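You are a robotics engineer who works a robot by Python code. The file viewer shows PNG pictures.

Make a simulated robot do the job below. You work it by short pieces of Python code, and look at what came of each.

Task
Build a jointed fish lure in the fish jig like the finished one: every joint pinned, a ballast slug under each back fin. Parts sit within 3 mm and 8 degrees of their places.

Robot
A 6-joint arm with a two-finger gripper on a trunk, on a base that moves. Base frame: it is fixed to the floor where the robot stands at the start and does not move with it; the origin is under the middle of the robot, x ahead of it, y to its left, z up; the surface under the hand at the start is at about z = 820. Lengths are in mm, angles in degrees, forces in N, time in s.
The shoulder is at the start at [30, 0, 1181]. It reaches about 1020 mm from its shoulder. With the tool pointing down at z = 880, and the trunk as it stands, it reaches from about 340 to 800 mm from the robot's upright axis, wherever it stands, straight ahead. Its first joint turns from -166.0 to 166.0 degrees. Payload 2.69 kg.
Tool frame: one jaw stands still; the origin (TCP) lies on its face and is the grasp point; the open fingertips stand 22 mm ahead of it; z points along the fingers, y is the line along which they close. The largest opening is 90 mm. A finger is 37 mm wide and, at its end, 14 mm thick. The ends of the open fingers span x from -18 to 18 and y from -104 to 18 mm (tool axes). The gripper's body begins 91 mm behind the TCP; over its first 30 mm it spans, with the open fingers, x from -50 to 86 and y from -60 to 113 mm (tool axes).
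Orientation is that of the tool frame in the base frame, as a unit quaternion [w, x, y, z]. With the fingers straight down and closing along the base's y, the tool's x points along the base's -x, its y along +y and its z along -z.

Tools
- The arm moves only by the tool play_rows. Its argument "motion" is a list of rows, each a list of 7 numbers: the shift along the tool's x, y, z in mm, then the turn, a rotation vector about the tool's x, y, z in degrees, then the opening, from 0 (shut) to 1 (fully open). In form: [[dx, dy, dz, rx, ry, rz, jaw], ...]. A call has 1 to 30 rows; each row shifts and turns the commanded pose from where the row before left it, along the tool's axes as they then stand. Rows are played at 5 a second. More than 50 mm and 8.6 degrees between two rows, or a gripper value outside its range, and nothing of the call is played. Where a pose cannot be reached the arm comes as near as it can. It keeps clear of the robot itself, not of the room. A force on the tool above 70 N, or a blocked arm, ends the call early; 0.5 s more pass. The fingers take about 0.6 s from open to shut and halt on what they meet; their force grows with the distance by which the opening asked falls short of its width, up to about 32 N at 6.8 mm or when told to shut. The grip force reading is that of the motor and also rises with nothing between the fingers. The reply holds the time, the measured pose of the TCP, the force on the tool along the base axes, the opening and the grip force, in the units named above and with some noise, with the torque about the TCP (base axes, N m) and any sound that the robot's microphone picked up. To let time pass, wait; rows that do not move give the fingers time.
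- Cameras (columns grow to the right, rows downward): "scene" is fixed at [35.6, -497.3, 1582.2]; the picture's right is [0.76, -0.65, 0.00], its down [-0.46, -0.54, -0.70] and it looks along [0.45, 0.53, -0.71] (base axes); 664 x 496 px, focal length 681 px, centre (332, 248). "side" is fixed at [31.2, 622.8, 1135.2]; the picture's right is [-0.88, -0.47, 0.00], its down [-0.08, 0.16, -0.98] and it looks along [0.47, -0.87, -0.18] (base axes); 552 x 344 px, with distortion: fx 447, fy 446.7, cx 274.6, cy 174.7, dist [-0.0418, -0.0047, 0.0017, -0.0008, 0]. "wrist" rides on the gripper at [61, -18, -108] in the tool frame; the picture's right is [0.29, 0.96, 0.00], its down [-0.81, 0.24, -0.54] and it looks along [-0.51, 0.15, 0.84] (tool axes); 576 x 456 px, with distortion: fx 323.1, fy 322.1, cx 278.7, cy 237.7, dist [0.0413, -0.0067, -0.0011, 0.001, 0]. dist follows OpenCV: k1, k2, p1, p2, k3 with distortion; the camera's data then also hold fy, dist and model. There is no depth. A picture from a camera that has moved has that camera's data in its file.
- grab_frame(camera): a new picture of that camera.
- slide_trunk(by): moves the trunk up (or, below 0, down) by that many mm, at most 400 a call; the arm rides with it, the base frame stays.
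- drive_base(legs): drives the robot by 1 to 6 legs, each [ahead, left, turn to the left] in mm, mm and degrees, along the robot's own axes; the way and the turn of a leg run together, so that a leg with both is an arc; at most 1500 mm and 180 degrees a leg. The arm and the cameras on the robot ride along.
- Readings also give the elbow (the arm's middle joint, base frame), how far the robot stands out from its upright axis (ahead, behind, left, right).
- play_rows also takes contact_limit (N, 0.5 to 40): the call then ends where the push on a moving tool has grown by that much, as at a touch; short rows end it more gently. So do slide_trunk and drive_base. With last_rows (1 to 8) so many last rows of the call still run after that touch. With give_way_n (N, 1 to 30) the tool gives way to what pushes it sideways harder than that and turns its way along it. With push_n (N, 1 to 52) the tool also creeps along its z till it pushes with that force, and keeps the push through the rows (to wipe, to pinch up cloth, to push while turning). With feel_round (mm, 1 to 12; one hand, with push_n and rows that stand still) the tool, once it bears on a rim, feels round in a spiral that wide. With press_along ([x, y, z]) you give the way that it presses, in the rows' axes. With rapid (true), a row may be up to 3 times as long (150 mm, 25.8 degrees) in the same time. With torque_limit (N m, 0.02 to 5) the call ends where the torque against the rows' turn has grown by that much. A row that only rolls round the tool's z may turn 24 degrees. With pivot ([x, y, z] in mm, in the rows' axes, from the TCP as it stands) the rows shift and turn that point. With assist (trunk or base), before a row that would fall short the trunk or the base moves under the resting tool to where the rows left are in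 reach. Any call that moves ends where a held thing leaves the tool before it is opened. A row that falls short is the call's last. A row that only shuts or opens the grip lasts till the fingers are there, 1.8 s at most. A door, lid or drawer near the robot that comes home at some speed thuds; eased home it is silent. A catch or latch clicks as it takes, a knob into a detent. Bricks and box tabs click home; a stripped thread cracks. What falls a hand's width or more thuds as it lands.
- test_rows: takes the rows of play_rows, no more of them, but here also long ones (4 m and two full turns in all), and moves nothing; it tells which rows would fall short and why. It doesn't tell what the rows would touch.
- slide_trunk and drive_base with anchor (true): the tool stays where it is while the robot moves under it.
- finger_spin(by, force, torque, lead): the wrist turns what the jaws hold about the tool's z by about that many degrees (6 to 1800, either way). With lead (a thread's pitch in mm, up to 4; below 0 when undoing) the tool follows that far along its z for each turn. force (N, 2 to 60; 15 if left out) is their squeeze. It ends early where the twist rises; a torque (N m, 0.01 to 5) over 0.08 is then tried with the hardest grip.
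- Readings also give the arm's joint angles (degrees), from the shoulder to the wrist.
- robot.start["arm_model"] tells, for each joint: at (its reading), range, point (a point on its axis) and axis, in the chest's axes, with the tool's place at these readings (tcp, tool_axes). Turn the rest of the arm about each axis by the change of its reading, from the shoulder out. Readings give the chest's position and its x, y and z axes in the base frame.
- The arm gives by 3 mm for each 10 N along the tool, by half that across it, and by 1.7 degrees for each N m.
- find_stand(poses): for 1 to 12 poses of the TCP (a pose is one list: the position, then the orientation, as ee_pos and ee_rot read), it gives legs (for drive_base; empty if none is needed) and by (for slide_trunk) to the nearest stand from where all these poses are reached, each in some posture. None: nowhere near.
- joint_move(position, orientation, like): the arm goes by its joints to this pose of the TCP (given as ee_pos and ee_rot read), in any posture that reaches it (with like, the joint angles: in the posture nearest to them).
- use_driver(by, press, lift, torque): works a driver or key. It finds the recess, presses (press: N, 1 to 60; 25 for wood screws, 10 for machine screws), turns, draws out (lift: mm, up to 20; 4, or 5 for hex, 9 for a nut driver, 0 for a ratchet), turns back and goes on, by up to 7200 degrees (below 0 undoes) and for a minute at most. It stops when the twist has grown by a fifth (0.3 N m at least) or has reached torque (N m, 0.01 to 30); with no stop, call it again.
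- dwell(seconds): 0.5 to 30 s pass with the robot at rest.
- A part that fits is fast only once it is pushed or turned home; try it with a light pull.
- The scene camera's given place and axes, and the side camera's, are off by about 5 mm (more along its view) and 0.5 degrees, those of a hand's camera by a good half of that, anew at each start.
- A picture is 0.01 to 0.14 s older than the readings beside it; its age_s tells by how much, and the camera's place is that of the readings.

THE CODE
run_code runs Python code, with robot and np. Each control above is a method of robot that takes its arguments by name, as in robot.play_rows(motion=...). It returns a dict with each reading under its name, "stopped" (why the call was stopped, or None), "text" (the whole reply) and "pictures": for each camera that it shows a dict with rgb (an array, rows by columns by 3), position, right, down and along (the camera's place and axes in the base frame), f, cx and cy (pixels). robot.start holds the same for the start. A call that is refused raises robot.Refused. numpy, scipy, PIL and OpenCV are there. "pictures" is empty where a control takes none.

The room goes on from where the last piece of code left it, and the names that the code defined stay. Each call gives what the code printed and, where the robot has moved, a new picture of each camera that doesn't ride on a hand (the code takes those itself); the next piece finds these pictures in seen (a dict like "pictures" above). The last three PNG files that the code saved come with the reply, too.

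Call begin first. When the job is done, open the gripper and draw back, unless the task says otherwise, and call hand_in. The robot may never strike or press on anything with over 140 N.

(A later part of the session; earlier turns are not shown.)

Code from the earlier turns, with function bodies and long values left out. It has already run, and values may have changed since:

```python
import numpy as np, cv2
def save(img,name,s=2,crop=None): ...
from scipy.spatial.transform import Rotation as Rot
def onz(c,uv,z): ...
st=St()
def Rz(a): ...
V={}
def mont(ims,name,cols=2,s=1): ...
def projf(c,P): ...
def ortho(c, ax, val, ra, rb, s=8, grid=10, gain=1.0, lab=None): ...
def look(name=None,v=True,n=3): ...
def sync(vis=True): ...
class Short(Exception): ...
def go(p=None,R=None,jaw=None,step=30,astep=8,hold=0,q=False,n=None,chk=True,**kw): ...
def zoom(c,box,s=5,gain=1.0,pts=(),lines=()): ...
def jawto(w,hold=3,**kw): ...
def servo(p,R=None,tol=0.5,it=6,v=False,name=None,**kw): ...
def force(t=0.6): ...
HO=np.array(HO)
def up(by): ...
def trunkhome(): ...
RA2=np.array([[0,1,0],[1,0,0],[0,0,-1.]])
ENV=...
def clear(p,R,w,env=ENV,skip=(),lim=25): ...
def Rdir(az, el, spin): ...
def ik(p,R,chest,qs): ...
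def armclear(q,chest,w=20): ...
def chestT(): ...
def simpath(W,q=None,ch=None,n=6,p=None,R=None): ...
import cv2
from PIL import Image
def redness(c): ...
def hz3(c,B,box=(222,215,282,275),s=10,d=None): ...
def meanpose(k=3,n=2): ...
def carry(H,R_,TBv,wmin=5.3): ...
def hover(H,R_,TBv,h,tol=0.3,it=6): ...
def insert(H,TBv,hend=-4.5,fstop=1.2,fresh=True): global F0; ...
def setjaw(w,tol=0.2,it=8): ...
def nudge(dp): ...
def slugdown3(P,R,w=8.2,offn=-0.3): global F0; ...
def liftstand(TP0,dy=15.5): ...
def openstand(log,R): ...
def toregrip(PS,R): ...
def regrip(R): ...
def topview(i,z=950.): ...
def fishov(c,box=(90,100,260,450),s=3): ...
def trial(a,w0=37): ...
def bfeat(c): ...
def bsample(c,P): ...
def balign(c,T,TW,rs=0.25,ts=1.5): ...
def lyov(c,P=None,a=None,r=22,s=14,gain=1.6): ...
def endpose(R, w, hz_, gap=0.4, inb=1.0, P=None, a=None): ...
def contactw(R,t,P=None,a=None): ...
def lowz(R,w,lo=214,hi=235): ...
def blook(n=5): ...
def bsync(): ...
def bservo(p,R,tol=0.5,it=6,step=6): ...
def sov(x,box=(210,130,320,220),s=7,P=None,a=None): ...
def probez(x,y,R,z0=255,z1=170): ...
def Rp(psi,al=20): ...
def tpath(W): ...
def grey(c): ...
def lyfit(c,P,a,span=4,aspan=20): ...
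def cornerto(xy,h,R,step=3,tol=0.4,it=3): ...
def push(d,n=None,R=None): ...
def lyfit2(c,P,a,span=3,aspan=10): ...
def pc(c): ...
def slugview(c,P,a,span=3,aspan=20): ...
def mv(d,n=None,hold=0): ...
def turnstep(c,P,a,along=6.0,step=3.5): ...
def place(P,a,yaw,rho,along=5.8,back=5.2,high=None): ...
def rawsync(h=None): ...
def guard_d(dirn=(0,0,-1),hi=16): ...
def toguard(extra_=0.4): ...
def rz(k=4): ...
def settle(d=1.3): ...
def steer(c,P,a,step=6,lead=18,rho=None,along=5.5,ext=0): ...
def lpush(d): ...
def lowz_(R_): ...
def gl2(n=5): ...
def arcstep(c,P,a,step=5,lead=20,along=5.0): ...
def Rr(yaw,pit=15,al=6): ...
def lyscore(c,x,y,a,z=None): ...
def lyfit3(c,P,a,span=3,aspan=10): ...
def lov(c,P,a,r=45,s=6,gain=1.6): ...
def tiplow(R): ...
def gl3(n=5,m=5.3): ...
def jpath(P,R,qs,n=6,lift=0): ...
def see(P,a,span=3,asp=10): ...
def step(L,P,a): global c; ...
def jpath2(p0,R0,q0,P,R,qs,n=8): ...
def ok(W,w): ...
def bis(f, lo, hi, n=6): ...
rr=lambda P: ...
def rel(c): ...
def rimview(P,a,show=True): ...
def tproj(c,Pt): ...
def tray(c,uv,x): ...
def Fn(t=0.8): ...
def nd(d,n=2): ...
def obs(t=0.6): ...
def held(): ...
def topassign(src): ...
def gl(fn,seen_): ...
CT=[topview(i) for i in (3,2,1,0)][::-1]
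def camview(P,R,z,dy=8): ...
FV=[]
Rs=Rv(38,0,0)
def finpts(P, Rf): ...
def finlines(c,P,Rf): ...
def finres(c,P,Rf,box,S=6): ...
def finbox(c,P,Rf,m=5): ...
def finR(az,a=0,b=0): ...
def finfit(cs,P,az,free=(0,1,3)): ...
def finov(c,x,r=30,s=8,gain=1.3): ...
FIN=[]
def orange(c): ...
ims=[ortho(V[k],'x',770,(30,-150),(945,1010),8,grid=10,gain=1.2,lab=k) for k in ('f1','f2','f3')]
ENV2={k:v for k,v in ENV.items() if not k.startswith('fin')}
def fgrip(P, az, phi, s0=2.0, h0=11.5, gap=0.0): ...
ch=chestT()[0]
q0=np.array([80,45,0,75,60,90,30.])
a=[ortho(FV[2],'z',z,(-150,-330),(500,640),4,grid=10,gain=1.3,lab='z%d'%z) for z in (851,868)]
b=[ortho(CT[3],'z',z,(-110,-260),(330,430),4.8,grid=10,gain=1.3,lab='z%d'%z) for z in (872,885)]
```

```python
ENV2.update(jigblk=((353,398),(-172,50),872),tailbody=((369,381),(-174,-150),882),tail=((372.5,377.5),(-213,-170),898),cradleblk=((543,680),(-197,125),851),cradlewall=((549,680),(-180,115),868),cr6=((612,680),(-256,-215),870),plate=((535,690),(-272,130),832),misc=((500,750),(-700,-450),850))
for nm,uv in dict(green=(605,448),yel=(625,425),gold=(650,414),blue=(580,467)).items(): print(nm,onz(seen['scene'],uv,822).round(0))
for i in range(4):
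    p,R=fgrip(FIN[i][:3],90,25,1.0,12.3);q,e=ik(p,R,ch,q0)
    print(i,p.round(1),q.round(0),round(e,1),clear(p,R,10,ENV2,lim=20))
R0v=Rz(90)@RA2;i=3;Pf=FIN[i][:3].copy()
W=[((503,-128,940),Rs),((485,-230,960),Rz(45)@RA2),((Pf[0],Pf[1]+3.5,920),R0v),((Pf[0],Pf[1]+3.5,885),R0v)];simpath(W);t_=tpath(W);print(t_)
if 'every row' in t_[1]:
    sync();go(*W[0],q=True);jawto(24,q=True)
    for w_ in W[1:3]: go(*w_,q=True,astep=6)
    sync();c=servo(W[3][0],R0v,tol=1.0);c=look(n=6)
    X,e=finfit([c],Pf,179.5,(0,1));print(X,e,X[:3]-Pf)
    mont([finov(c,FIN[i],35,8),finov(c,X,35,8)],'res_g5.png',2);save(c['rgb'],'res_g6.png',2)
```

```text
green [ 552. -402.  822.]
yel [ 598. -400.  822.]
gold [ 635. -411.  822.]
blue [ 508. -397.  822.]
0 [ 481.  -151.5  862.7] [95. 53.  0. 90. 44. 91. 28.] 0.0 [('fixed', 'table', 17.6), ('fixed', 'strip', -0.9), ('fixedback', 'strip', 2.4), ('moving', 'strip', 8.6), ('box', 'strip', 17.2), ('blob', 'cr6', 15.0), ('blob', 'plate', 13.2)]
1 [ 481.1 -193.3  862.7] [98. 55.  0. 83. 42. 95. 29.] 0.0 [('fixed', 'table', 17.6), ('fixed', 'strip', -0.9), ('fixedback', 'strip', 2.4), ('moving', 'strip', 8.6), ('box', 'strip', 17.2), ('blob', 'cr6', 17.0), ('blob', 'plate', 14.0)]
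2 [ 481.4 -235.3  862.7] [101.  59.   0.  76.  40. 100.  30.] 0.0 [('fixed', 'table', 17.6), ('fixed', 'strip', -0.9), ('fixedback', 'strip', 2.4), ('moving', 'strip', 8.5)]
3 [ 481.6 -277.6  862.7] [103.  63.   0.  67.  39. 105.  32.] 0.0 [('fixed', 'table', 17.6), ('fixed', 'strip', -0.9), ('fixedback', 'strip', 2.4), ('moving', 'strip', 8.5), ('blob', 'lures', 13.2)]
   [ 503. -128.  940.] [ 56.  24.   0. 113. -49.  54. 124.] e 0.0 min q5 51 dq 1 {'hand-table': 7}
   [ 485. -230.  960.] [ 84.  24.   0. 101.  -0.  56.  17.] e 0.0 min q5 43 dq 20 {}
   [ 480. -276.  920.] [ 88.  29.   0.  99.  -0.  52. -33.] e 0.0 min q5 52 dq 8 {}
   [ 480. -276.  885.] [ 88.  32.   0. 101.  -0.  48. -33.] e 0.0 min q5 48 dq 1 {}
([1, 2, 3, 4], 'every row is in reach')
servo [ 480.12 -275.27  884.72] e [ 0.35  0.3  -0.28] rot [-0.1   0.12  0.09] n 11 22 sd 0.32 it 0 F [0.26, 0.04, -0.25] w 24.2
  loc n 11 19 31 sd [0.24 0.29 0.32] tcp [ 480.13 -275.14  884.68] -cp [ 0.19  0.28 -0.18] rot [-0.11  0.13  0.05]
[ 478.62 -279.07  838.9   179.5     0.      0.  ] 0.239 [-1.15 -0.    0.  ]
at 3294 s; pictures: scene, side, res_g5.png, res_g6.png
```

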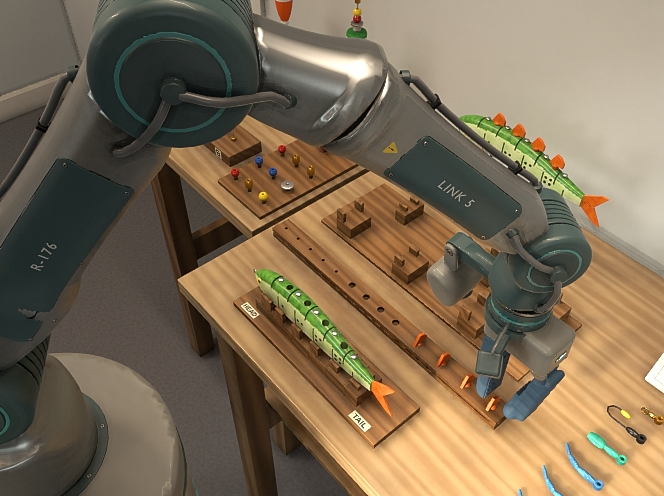

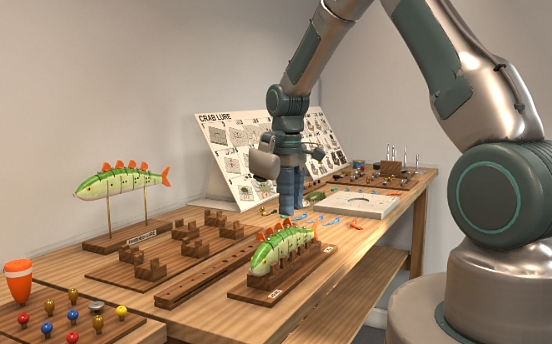

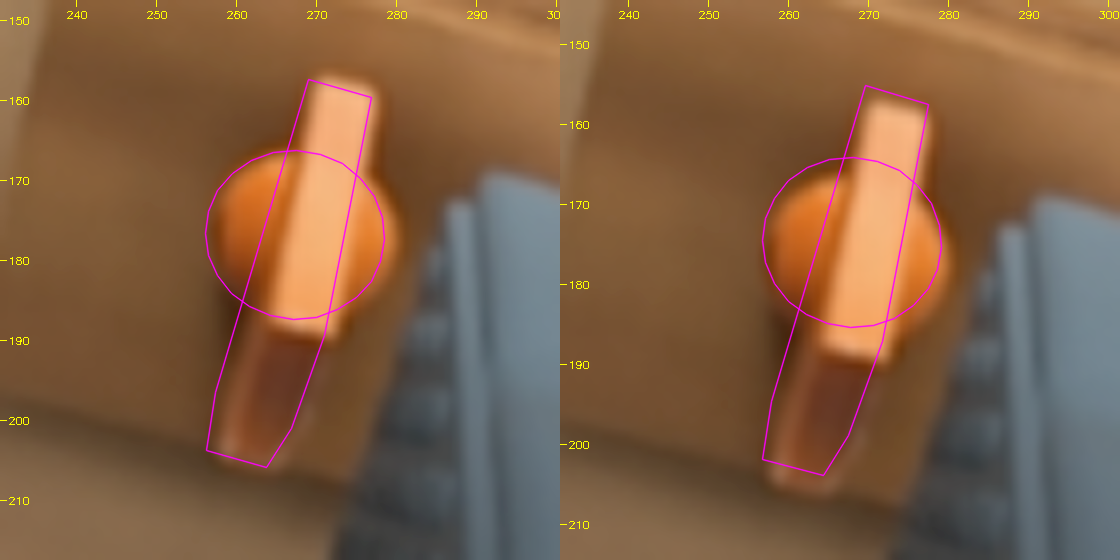

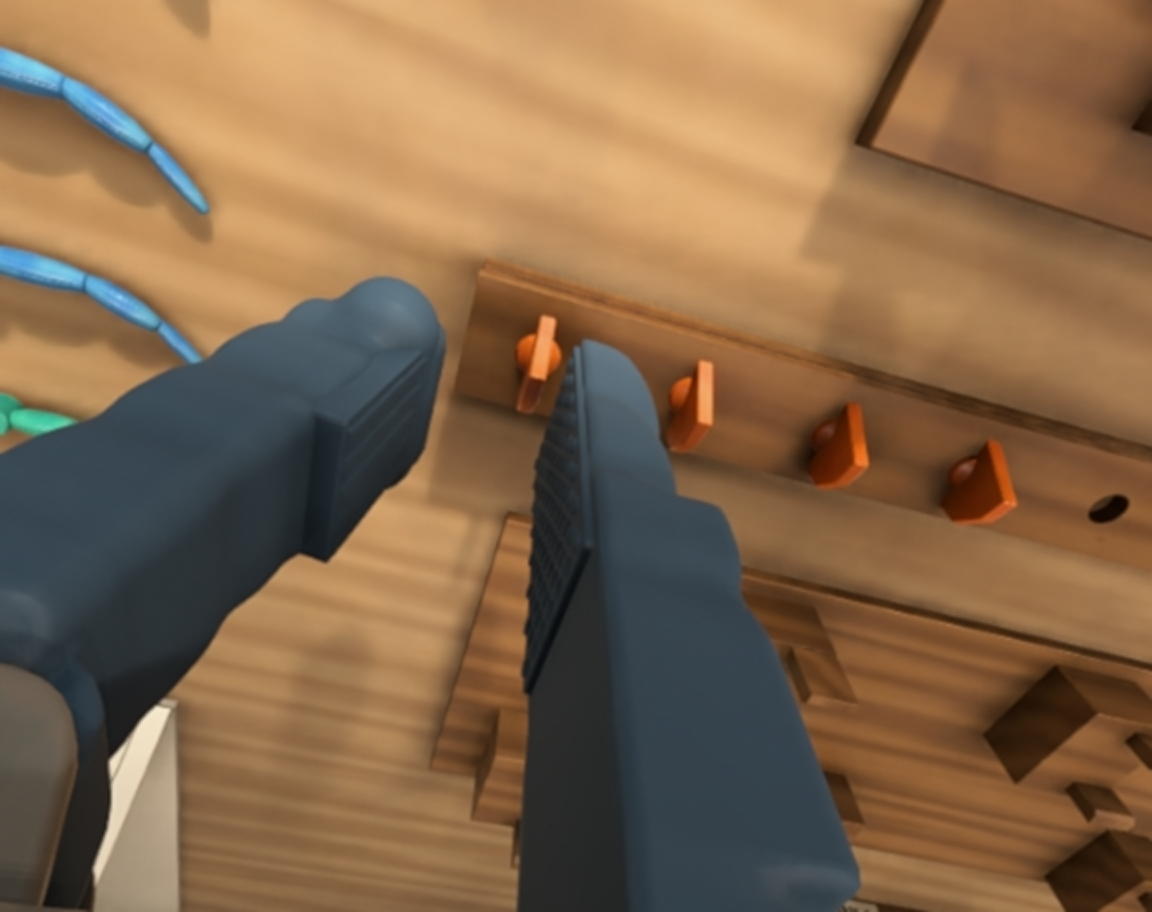

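```python
Pf=np.array([479.7,-278.55,838.9]);F0=force(1.0);ims=[]
st.cp=c['tcp'].copy();go([Pf[0],Pf[1]+3.5,872],R0v,step=4,hold=1,q=True,contact_limit=3);c=look(v=False,n=4);print(c['tcp'],st.last['ee_pos'],c['np'])
for s_ in (-2.5,-2.5,-(c['tcp'][2]-864.9-5)): up(s_)
F=force(0.6)-F0;c=look(v=False,n=4);print(c['tcp'],st.last['ee_pos'],F.round(1));ims.append(finov(c,np.r_[Pf,179.5,0,0],35,6))
def turnfin(Pf,angs,gap=0.7,z=None):
    z=st.cp[2]
    for a in angs:
        R=Rz(a)@RA2;p=np.r_[Pf[:2],z]+R[:,1]*(1.8+gap)
        go(p,R,astep=3,q=True,hold=1,contact_limit=4);F=force(0.5)-F0;c=look(v=False,n=3);print(a,c['tcp']-p,F.round(1));ims.append(finov(c,np.r_[Pf,a+90,0,0],35,6))
        if st.last['stopped'] or np.linalg.norm(F)>3: break
    return c
st.cp=np.r_[c['tcp'][:2],st.cp[2]]
c=turnfin(Pf,(90,75,60))
mont(ims,'res_g7.png',4)
```

```text
[ 479.67 -275.4   871.62] [480.2, -273.8, 871.7] 19
[ 481.02 -274.93  864.62] [482.4, -273.9, 866.3] [-0.3 -0.2 -0.3]
90 [-1.12  0.12 -0.74] [-0.2  0.4 -0.5]
75 [-0.95 -0.14 -0.91] [-0.3 -0.   0. ]
60 [-2.12  0.08  0.33] [-0.2 -0.2 -0.6]
at 3304 s; pictures: scene, side, res_g7.png
```

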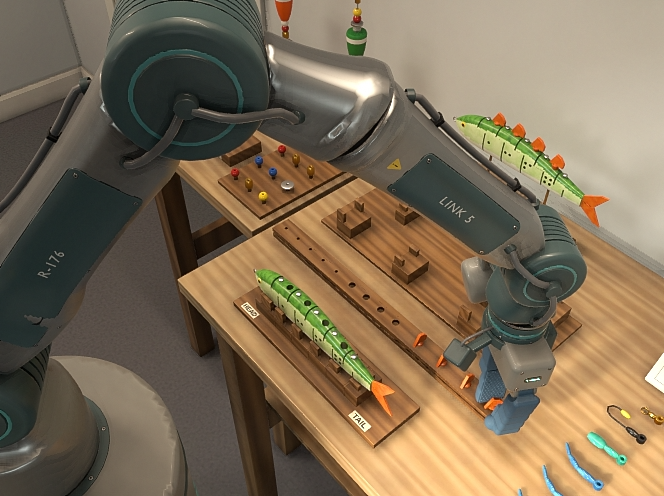

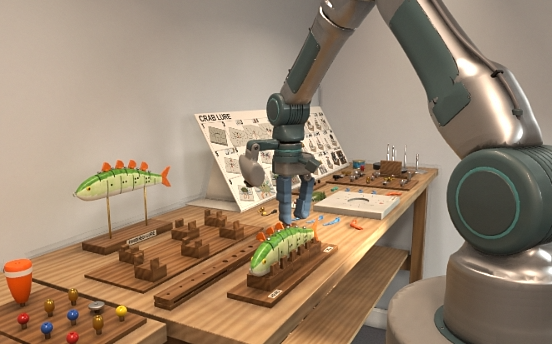

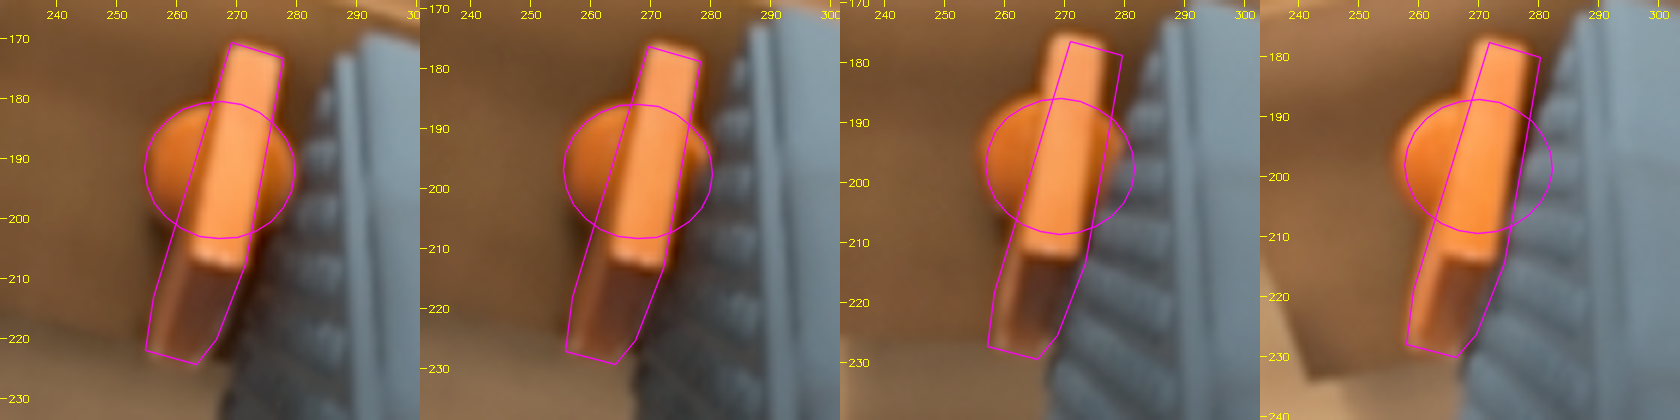

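```python
def turnfin(Pf,angs,gap=0.7,z=864.9):
    for a in angs:
        R=Rz(a)@RA2;p=np.r_[Pf[:2],z]+R[:,1]*(1.8+gap)
        go(p,R,astep=3,q=True,hold=1,contact_limit=4);F=force(0.5)-F0;c=look(v=False,n=3);print(a,c['tcp']-p,F.round(1),c['np']);ims.append(finov(c,np.r_[Pf,a+90,0,0],35,6))
        if st.last['stopped'] or np.linalg.norm(F)>3: raise Short('turn')
        st.cp=p+np.clip(c['tcp']-p,-2,2)*0.6
    return c
ims=[];st.cp=st.cp+[-1.5,0,0]
c=turnfin(Pf,(45,30,15,0,-2.5))
go(st.cp+[1.2,0,0],n=2,q=True);up(22);c=look(v=False,n=5);ims.append(finov(c,np.r_[Pf,90,0,0],35,6))
mont(ims,'res_g8.png',3)
```

```text
45 [-0.32  0.44 -0.85] [ 0.4  0.  -0.3] 5
30 [ 0.54 -0.01 -0.11] [-0.1 -0.  -0.4] 10
15 [ 0.86  1.21 -1.09] [ 0.  -0.5 -0.4] 9
0 [-0.43 -0.14  0.14] [-0.3 -0.2 -0.4] 8
-2.5 [ 0.1  -0.03  0.38] [-0.2 -0.5 -0.3] 9
at 3315 s; pictures: scene, side, res_g8.png
```

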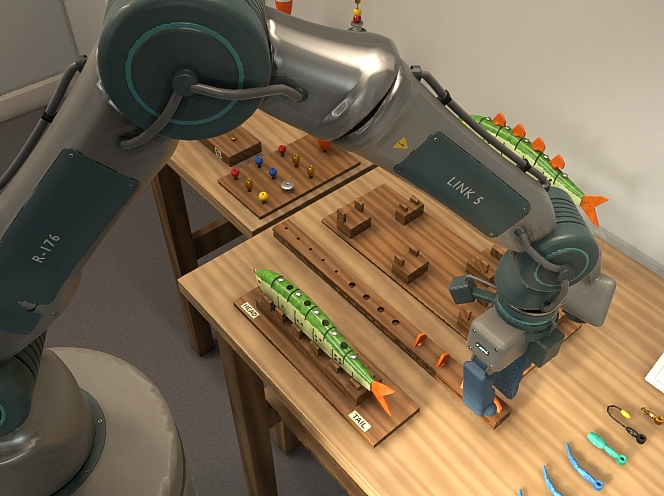

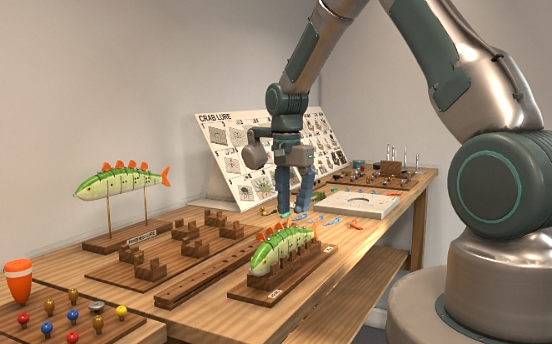

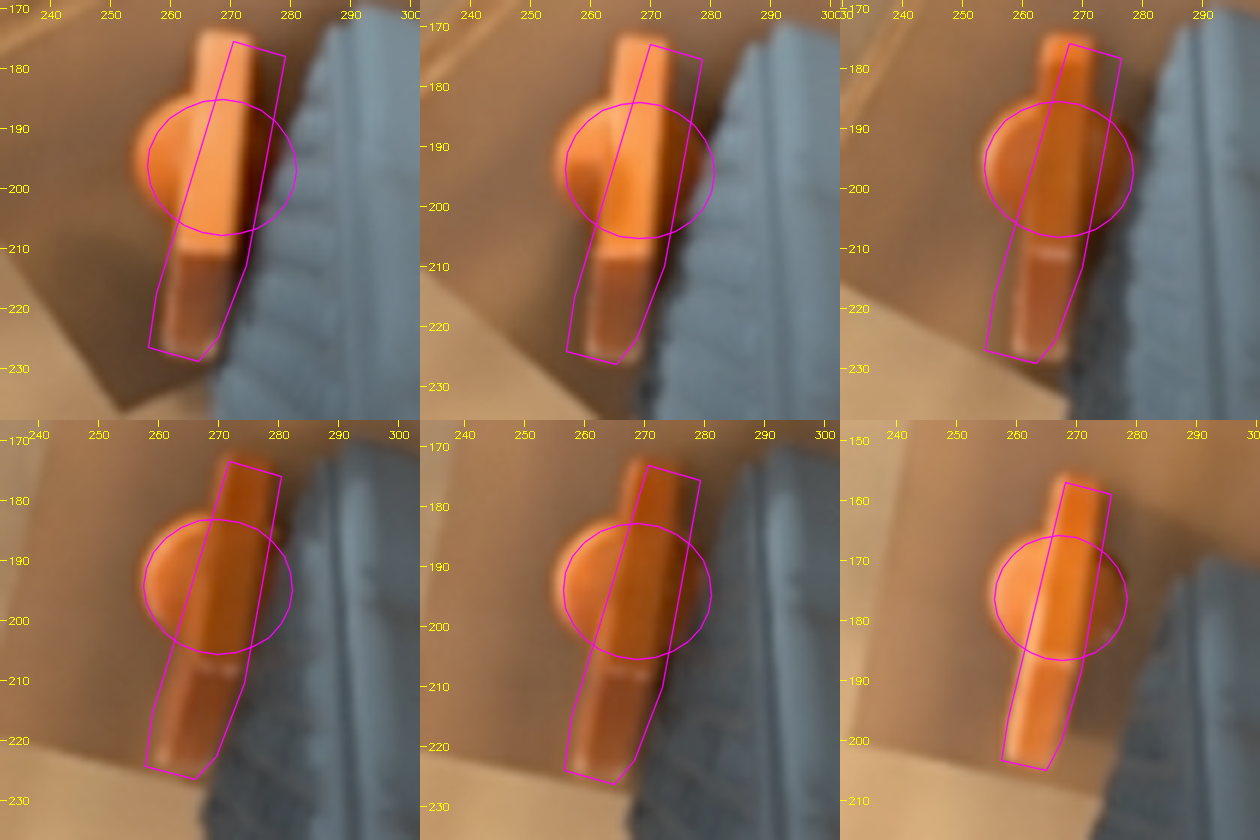

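```python
RG=Rdir(90,25,0);pG,_=fgrip(Pf,90,25,1.0,12.3)
sync();W=[((st.cp[0],st.cp[1],950),st.cR),((pG[0]+3,pG[1]+40,950),RG),(pG+[8,55,35],RG),(pG+[3,0,25],RG)];simpath(W);t_=tpath(W);print(t_)
if 'every row' in t_[1]:
    go(*W[0],q=True);go(*W[1],q=True,astep=5);sync();trunkhome()
    cA=servo(W[2][0],RG,tol=2,contact_limit=4);cA=look(n=6);cB=servo(W[3][0],RG,tol=1,contact_limit=4);cB=look(n=6)
    X,e=finfit([cA,cB],Pf,92,(0,1,3));print(X,e)
    for c in (cA,cB): print(finfit([c],Pf,92,(0,1,3)))
    mont([finov(c,X,35,8) for c in (cA,cB)],'res_g9.png',2);save(cB['rgb'],'res_h1.png',2)
```

```text
[ 484. -278.  950.] [88. 28.  0. 97. -0. 55. 60.] e 0.0 min q5 48 dq 1 {}
   [ 484. -237.  950.] [101.  52.   0.  76.  41. 104.  35.] e 0.0 min q5 62 dq 10 {'hand-table': 22}
   [ 490. -222.  898.] [ 99.  56.   0.  77.  41. 100.  32.] e 0.0 min q5 99 dq 1 {'hand-table': 0, 'wrist-table': 26}
   [ 484. -277.  888.] [103.  62.   0.  67.  39. 105.  33.] e 0.0 min q5 99 dq 2 {'fore-table': 23, 'wrist-table': 16, 'hand-table': 0}
([1, 2, 3, 4], 'every row is in reach')
servo [ 489.26 -222.79  896.94] e [-0.24 -0.74 -0.78] rot [-0.07 -0.4  -0.37] n 80 79 sd 0.17 it 0 F [0.32, -0.17, -0.24] w 24.2
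  loc n 86 78 94 sd [0.16 0.17 0.17] tcp [ 489.35 -222.8   896.92] -cp [-0.02 -0.38 -0.41] rot [-0.08 -0.43 -0.34]
servo [ 485.05 -277.03  887.89] e [0.55 0.02 0.17] rot [ 0.32 -0.    0.13] n 50 94 sd 0.19 it 0 F [-0.22, 0.26, 0.23] w 24.2
  loc n 50 96 106 sd [0.18 0.18 0.18] tcp [ 485.09 -277.02  887.82] -cp [0.31 0.02 0.01] rot [0.34 0.01 0.15]
[ 479.43 -279.34  838.9    91.84    0.      0.  ] 0.119
(array([ 479.42, -279.23,  838.9 ,   91.84,    0.  ,    0.  ]), 0.068)
(array([ 479.42, -279.8 ,  838.9 ,   91.84,    0.  ,    0.  ]), 0.159)
at 3327 s; pictures: scene, side, res_g9.png, res_h1.png
```

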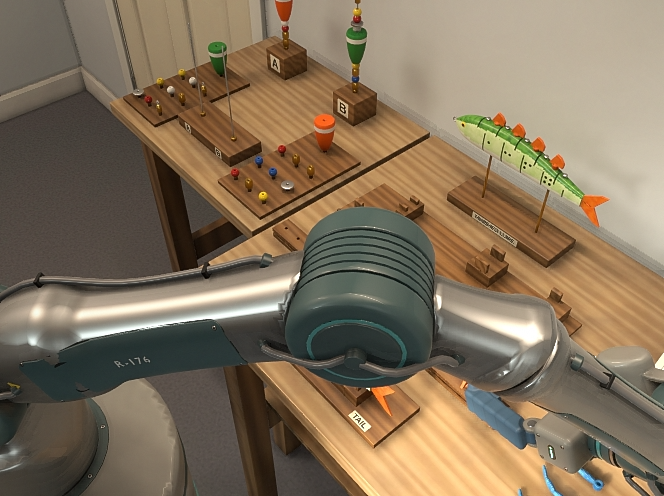

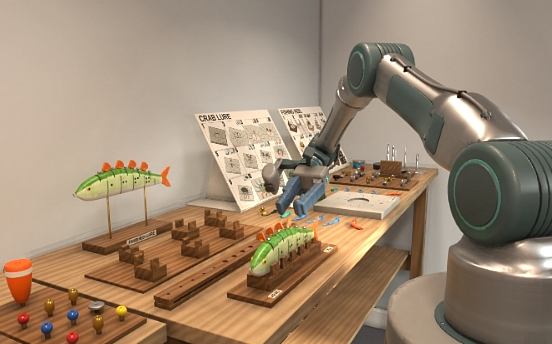

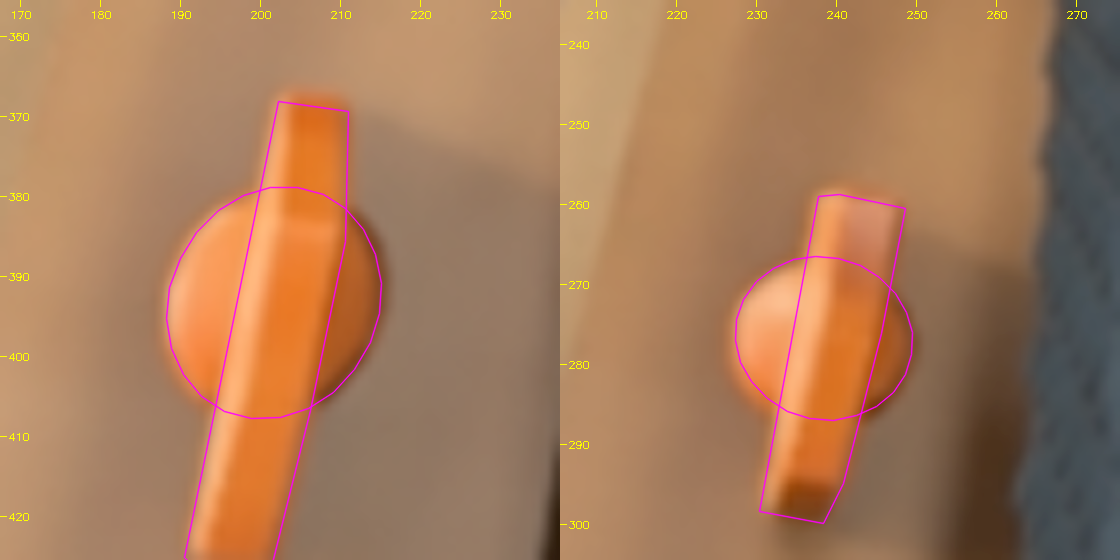

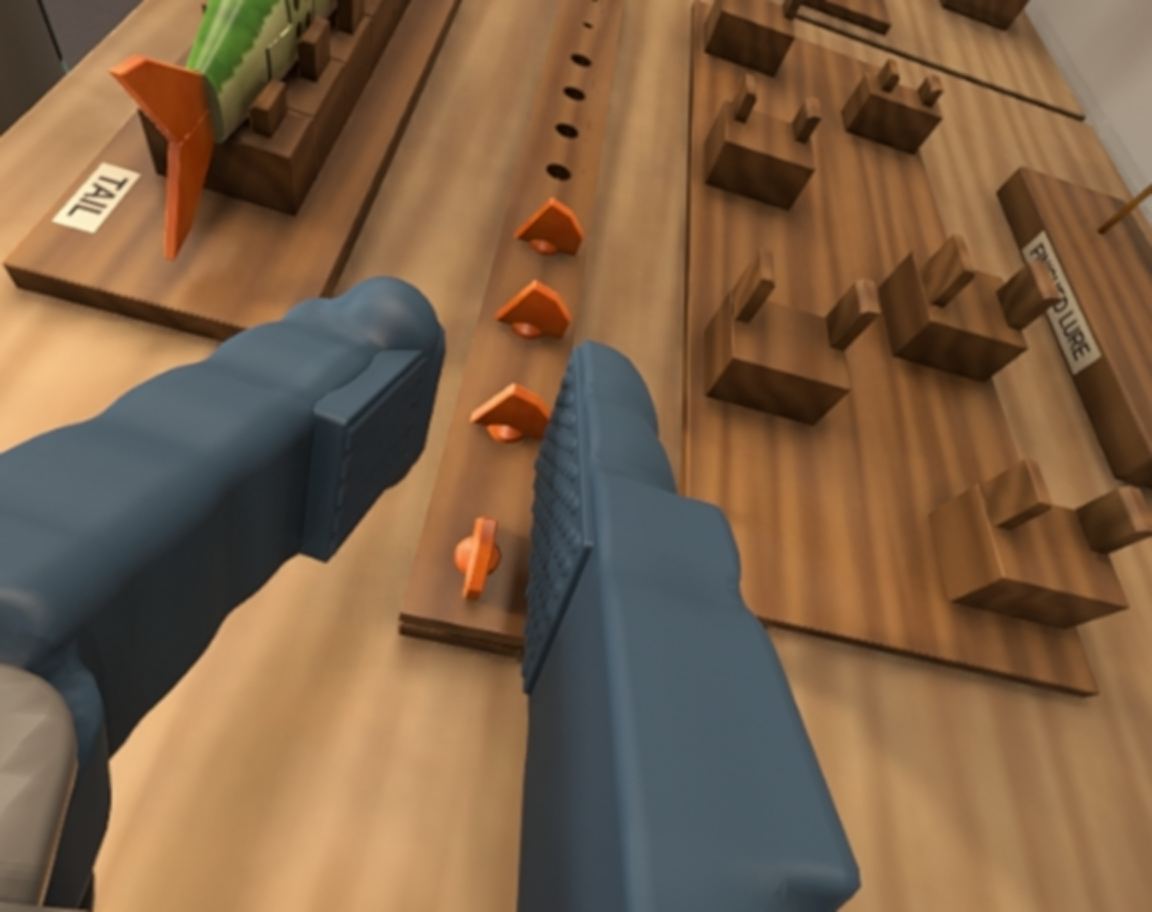

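```python
def findown(Pf,az=90,gap=0.9,h0=12.3):
    global F0
    t,R=fgrip(Pf,az,25,1.0,h0,gap);jawto(13,hold=1,q=True)
    c=servo(t+[0,0,18],R,tol=(0.35,0.4,0.9),contact_limit=4,it=10)
    F0=force(1.5);z=np.mean([c['tcp'][2],look(v=False)['tcp'][2]]);log=[c];s=''
    while z>t[2]+0.25:
        step=3 if z>t[2]+5 else (1.2 if z>t[2]+2.6 else 0.6);up(-step);F=force(0.5)-F0;c=look(v=False,n=3);log.append(c);z=0.4*(z-step)+0.6*c['tcp'][2]
        s+=' %.1f:%.1f'%(c['tcp'][2]-t[2],F[2])
        if np.linalg.norm(F)>1.4: break
    print(s,'| off',c['tcp']-t,F);return log,t
Pf=np.array([479.42,-279.25,838.9]);log,tG=findown(Pf)
mont([finov(c,np.r_[Pf,91.8,0,0],35,8) for c in (log[-6],log[-1])],'res_h2.png',2)
```

```text
servo [ 481.9  -277.85  880.36] e [-0.22 -0.1  -0.36] rot [ 0.09 -0.36  0.08] n 68 106 sd 0.17 it 0 F [-0.38, 0.11, -0.11] w 13.2
 14.6:0.0 12.0:0.2 9.2:-0.5 5.6:0.0 2.5:-0.2 1.4:-0.4 1.4:0.2 0.1:0.4 0.1:0.7 | off [-0.05 -0.14  0.09] [-0.02 -0.14  0.66]
at 3340 s; pictures: scene, side, res_h2.png
```

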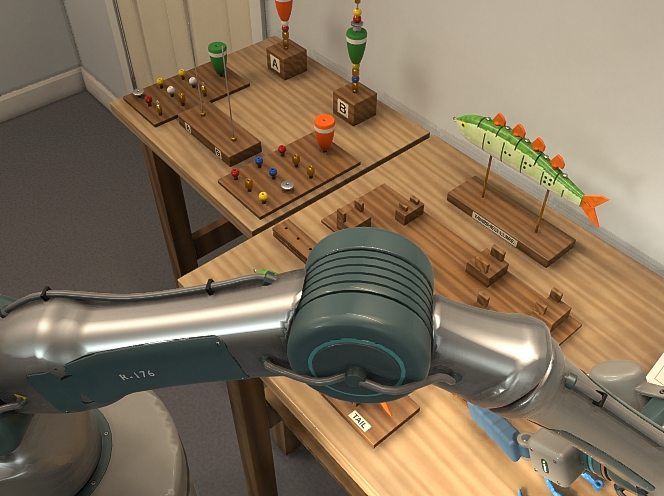

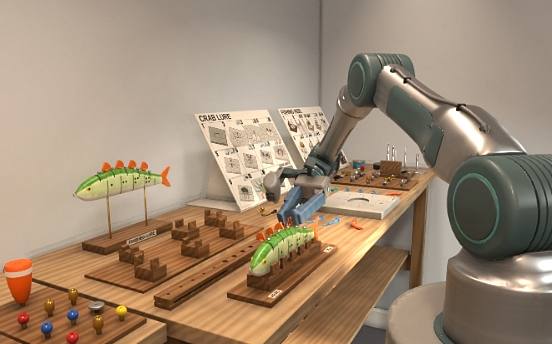

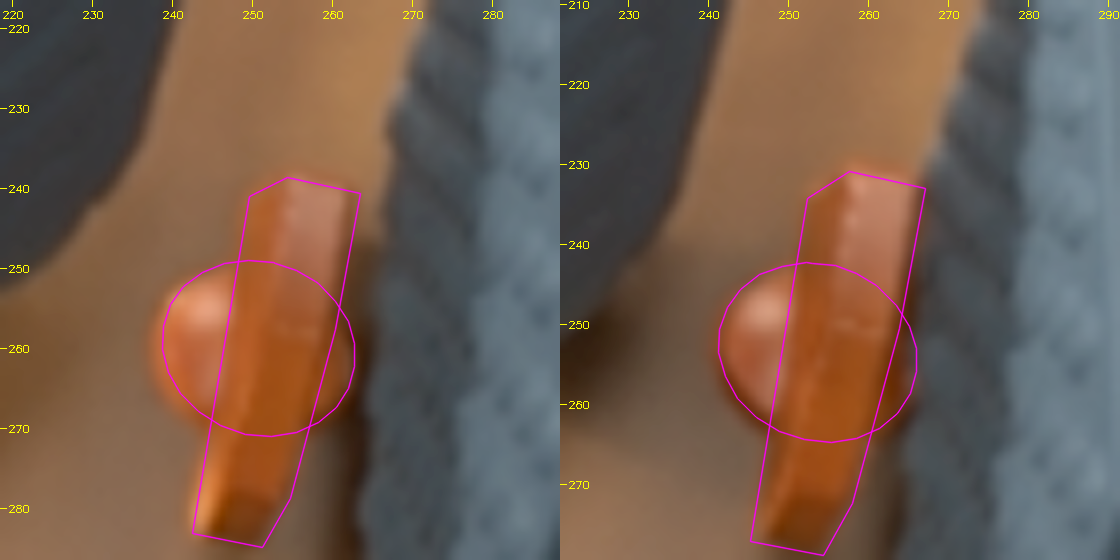

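```python
st.cp=log[-1]['tcp'].copy();go(st.cp+[-0.85,0.1,0.35],n=2,hold=1,q=True,contact_limit=3);c0=look(v=False,n=5);print(c0['tcp']-tG,(force(0.6)-F0).round(1))
r=jawto(0,hold=2);c1=look(v=False,n=6);print(c1['tcp']-tG,(force(0.6)-F0).round(1))
Xg=np.r_[Pf,90,0,0];ims=[finov(c0,Xg,35,7),finov(c1,Xg,35,7)]
def tool2w(c,TF,RFt):
    Rf=c['tR']@RFt;return np.r_[c['tcp']+c['tR']@TF,Rot.from_matrix(Rf).as_euler('ZYX',degrees=True)]
RFt=RG.T@Rz(90);TF=c1['tR'].T@(Pf-c1['tcp']);print('TF',TF)
for s_ in (1.5,2.5,3,3):
    up(s_);F=force(0.5)-F0;c=look(v=False,n=3);print(c['tcp']-tG,F.round(1),st.last['gripper_width'],st.last['grip_force'])
    if np.linalg.norm(F)>8: break
ims.append(finov(c,tool2w(c,TF,RFt),35,7));mont(ims,'res_h3.png',3)
```

```text
[-1.05  0.08 -0.32] [-0.5  0.2 -0.2]
 t 3342.1 p [ 481.5 -278.2  860.7] err [ 0.28 -0.41 -2.47] rerr [ 0.11 -0.24  0.23] F [0.3, -0.5, 0.3] w 3.9 g 29.7 stop None 
[-0.22  0.49 -0.74] [-0.2  0.  -0.4]
TF [-21.78  -2.58   7.89]
[-0.42  0.25  1.11] [-0.2 -0.  -0.2] 3.9 29.8
[-0.55  0.06  3.74] [-0.   0.2 -0.5] 3.9 29.7
[-0.42 -0.27  6.64] [-0.2  0.  -0.5] 3.9 29.5
[-0.88  0.01  9.62] [-0.6  0.1  0.1] 3.9 29.8
at 3347 s; pictures: scene, side, res_h3.png
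```

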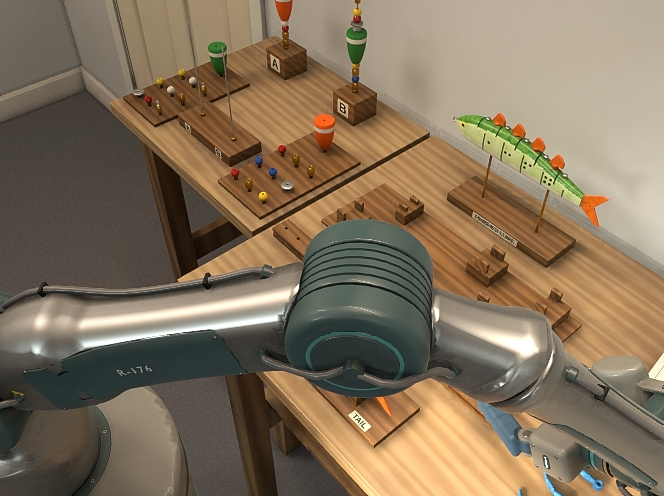

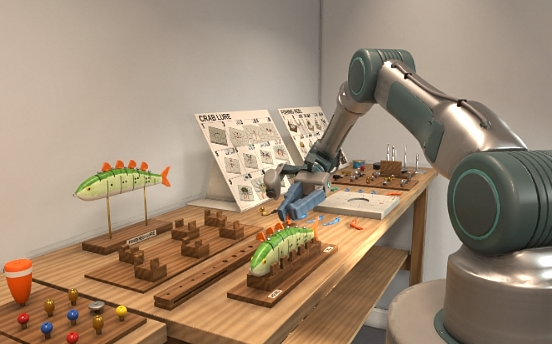

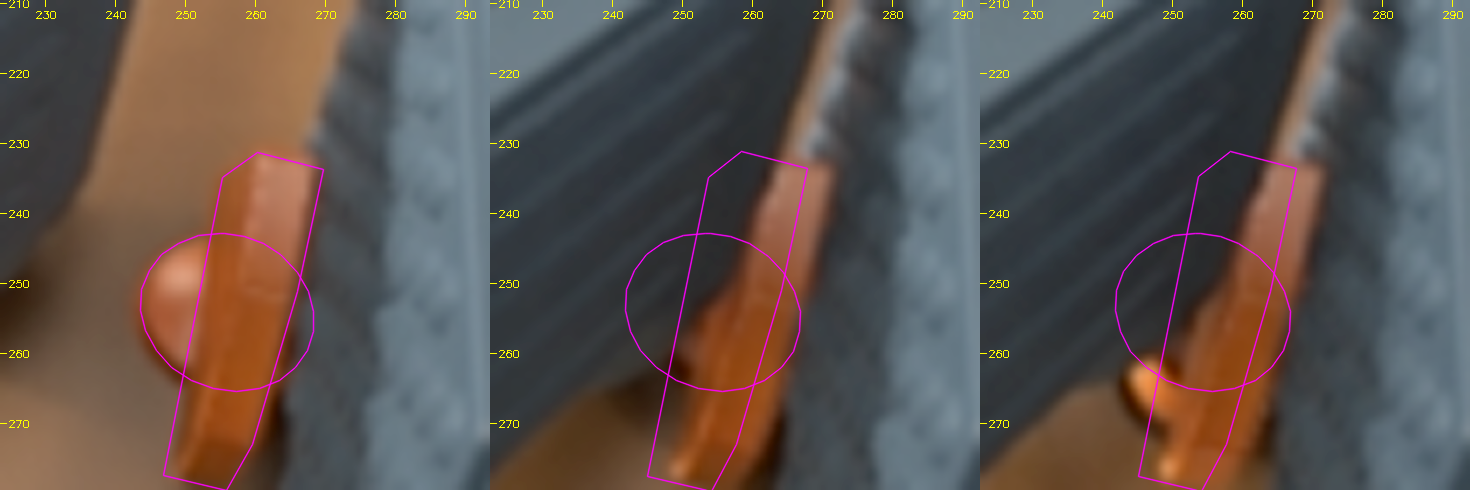

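```python
TF=TF+[0,1.55,0]
up(3);up(3);c=look(v=False,n=8);print(c['tcp']-tG)
def pegov(c,TF,Ls=(8,11,14),box=(222,222,287,297),s=10):
    X=tool2w(c,TF,RFt);Rf=finR(*X[3:]);th=np.linspace(0,2*np.pi,30)
    L=finlines(c,X[:3],Rf)+[projf(c,X[:3]+np.c_[4.4*np.cos(th),4.4*np.sin(th),np.full(30,-l)]@Rf.T) for l in Ls]
    return zoom(c,box,s,1.6,lines=L)
a=[pegov(c,TF),zoom(c,(222,222,287,297),10,1.6)]
st.cp=c['tcp'].copy();go(st.cp+[0,14,0],n=4,hold=1,q=True,contact_limit=3);F0=force(1.0);c=look(v=False,n=4);a.append(zoom(c,(222,222,287,297),10,1.6))
for k in range(16):
    up(-0.7);F=force(0.5)-F0;c=look(v=False,n=2);X=tool2w(c,TF,RFt);print(round(X[2]-838.05,2),F.round(1))
    if F[2]>1.0: break
up(2.5);c2=look(v=False,n=6);a.append(pegov(c2,TF,(X[2]-838.05,)))
mont(a,'res_h4.png',2)
```

```text
[-0.57  0.35 15.33]
16.97 [ 0.1 -0.7 -0.2]
15.98 [ 0.2 -0.4 -0.2]
15.89 [-0.3 -0.5 -0.1]
14.71 [-0.4 -0.2  0.1]
13.4 [ 0.1  0.  -0.2]
13.32 [-0.1 -0.5  0. ]
12.05 [ 0.4 -0.4  0.1]
12.11 [-0.2 -0.1  0.1]
10.83 [-0.5 -0.6 -0.2]
10.82 [-0.1 -0.3 -0.3]
9.68 [-0.1  0.2  0.1]
9.46 [ 0.5 -0.4  3.3]
at 3364 s; pictures: scene, side, res_h4.png
```

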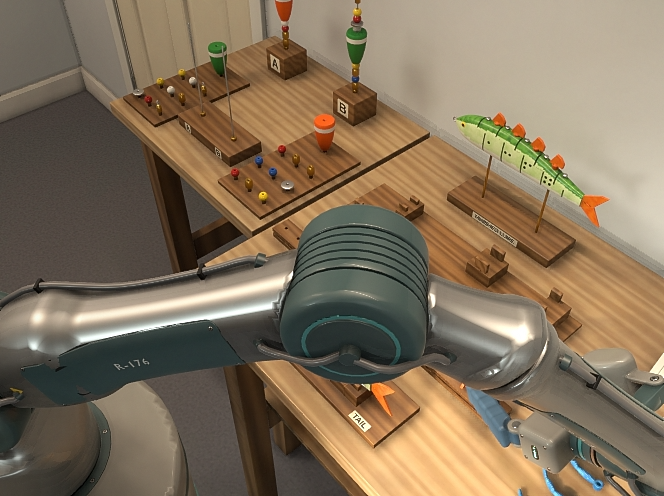

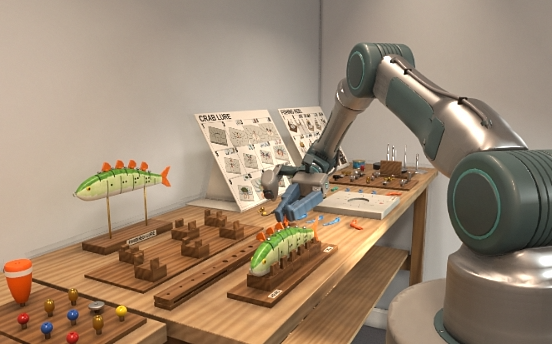

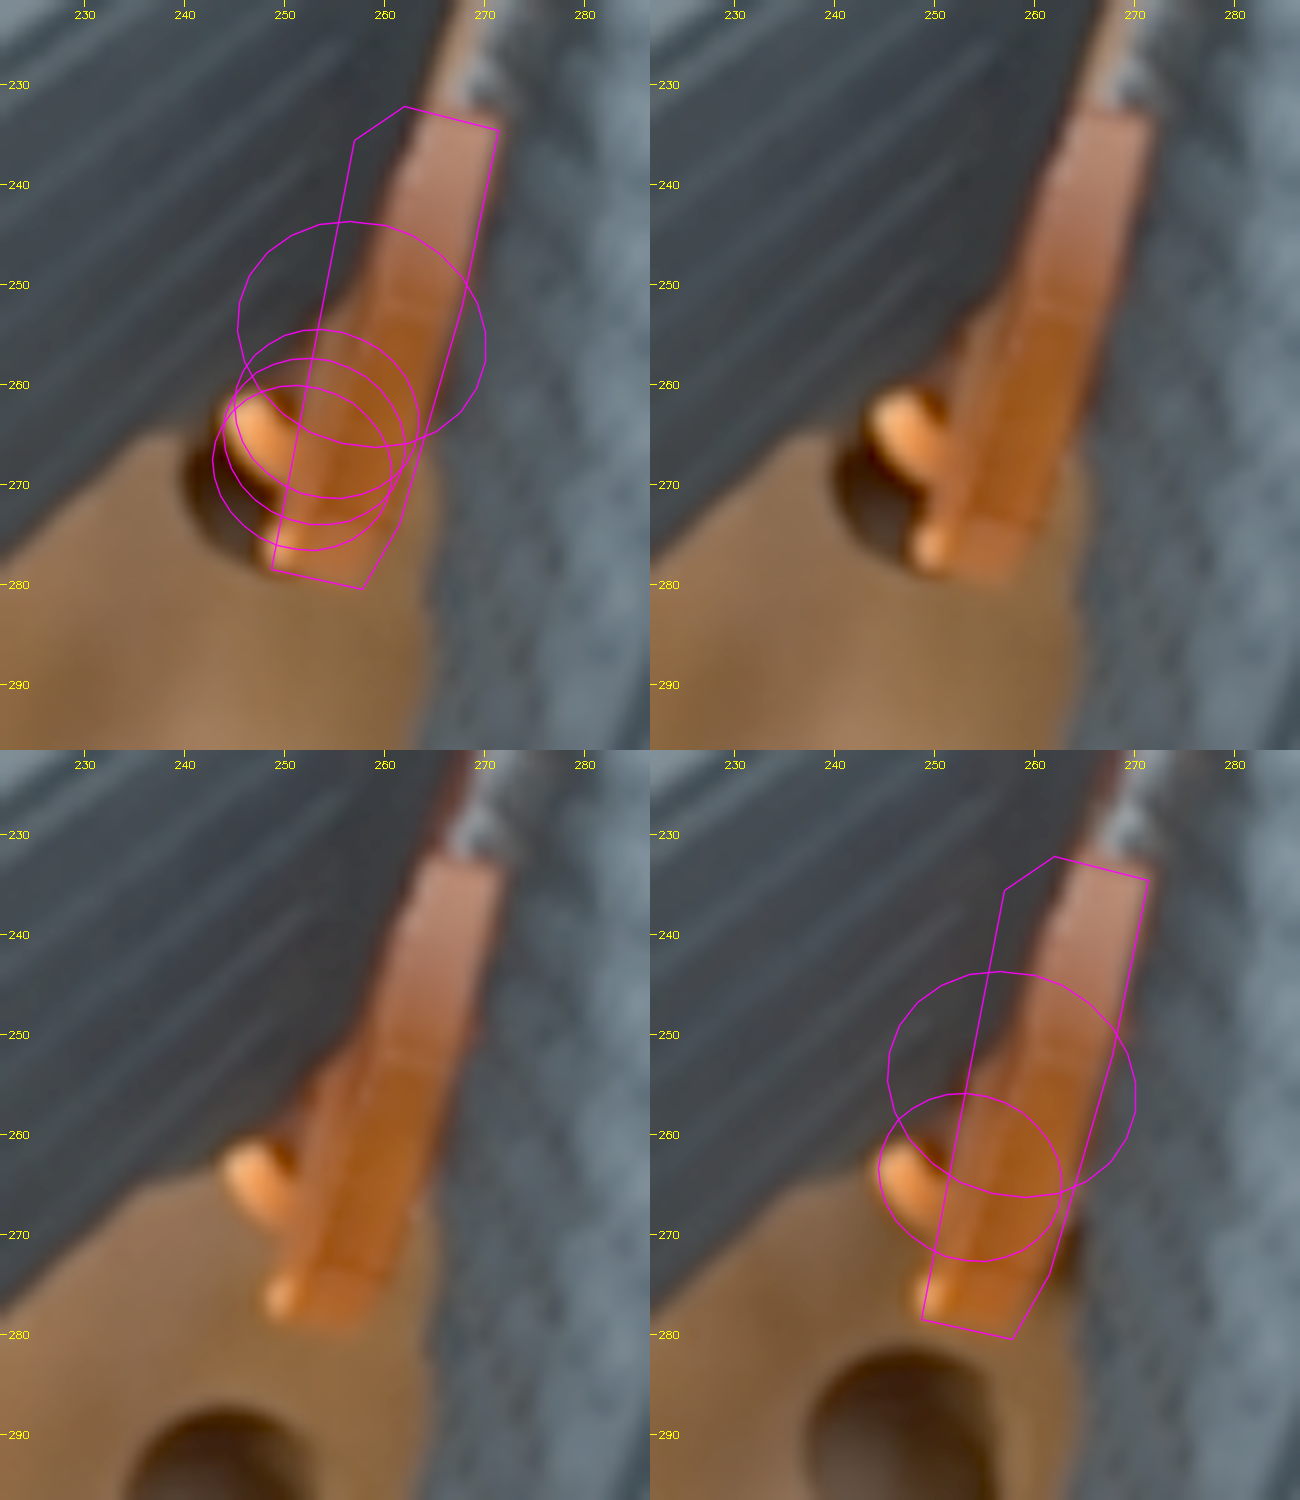

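```python
LP=9.6
def finhover(H,R_,TF,h,tol=0.3,it=7):
    TB=TF+R_.T@np.array([0,0,-LP]);return hover(H,R_,TB,h,tol,it),TB
def ringov(c,H,TF,r=4.9,slope=0.0,box=(222,222,287,297),s=8):
    X=tool2w(c,TF,RFt);Rf=finR(*X[3:]);th=np.linspace(0,2*np.pi,30)
    L=[projf(c,X[:3]+np.c_[4.4*np.cos(th),4.4*np.sin(th),np.full(30,-LP)]@Rf.T),projf(c,np.array(H)+np.c_[r*np.cos(th),r*np.sin(th),slope*r*np.sin(th)])]
    return zoom(c,box,s,1.6,lines=L)
HS=np.array([479.5,-279.2,838.05]);a=[ringov(c2,HS,TF,box=(222,245,287,320))]
st.cp=c2['tcp'].copy();c,TBf=finhover(HS,RG,TF,2.5);a.append(ringov(c,HS,TF))
log=insert(HS,TBf,hend=-8.4,fstop=1.8);a.append(ringov(log[-1],HS,TF))
mont(a,'res_h5.png',3)
```

```text
hover e [0.28 0.15 0.15] rot [ 0.1  -0.3   0.11] it 1 3.9 29.0
[0.26 0.2  2.72] [-0.17  0.2   0.05] 3.9 29.5
[ 0.16 -0.05  1.47] [-0.2  -0.05 -0.42] 3.9 28.7
[0.86 0.48 0.14] [-0.25  0.    0.61] 3.9 28.7
[ 0.86  0.14 -0.07] [-0.18 -0.04 -0.24] 3.9 29.4
[ 0.57  0.04 -1.22] [ 0.29 -0.31 -0.4 ] 3.9 29.3
[ 0.59  0.01 -1.18] [-0.52 -0.42 -0.28] 3.9 29.0
[ 0.49 -0.21 -2.35] [ 0.37  0.11 -0.44] 3.9 29.4
[ 0.48 -0.2  -2.31] [ 0.13 -0.16 -0.03] 3.9 29.3
[ 1.12  0.31 -3.67] [-0.18 -0.08  0.31] 3.9 29.1
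[ 0.59  0.36 -4.02] [-0.39  0.16  0.06] 3.9 30.0
[ 0.65 -0.16 -5.5 ] [ 0.06 -0.41  0.12] 3.9 29.4
[ 0.58 -0.17 -5.53] [-0.18 -0.07 -0.19] 3.9 29.4
[ 1.12  0.37 -6.63] [0.   0.18 0.34] 3.9 29.4
[ 0.04  0.75 -7.34] [-0.35 -0.04  0.08] 3.9 29.8
[ 0.59  0.23 -7.4 ] [-0.24  0.12 -0.08] 3.9 28.9
[ 0.5  -0.05 -8.54] [-0.11 -0.24  0.  ] 3.9 29.9
at 3383 s; pictures: scene, side, res_h5.png
```

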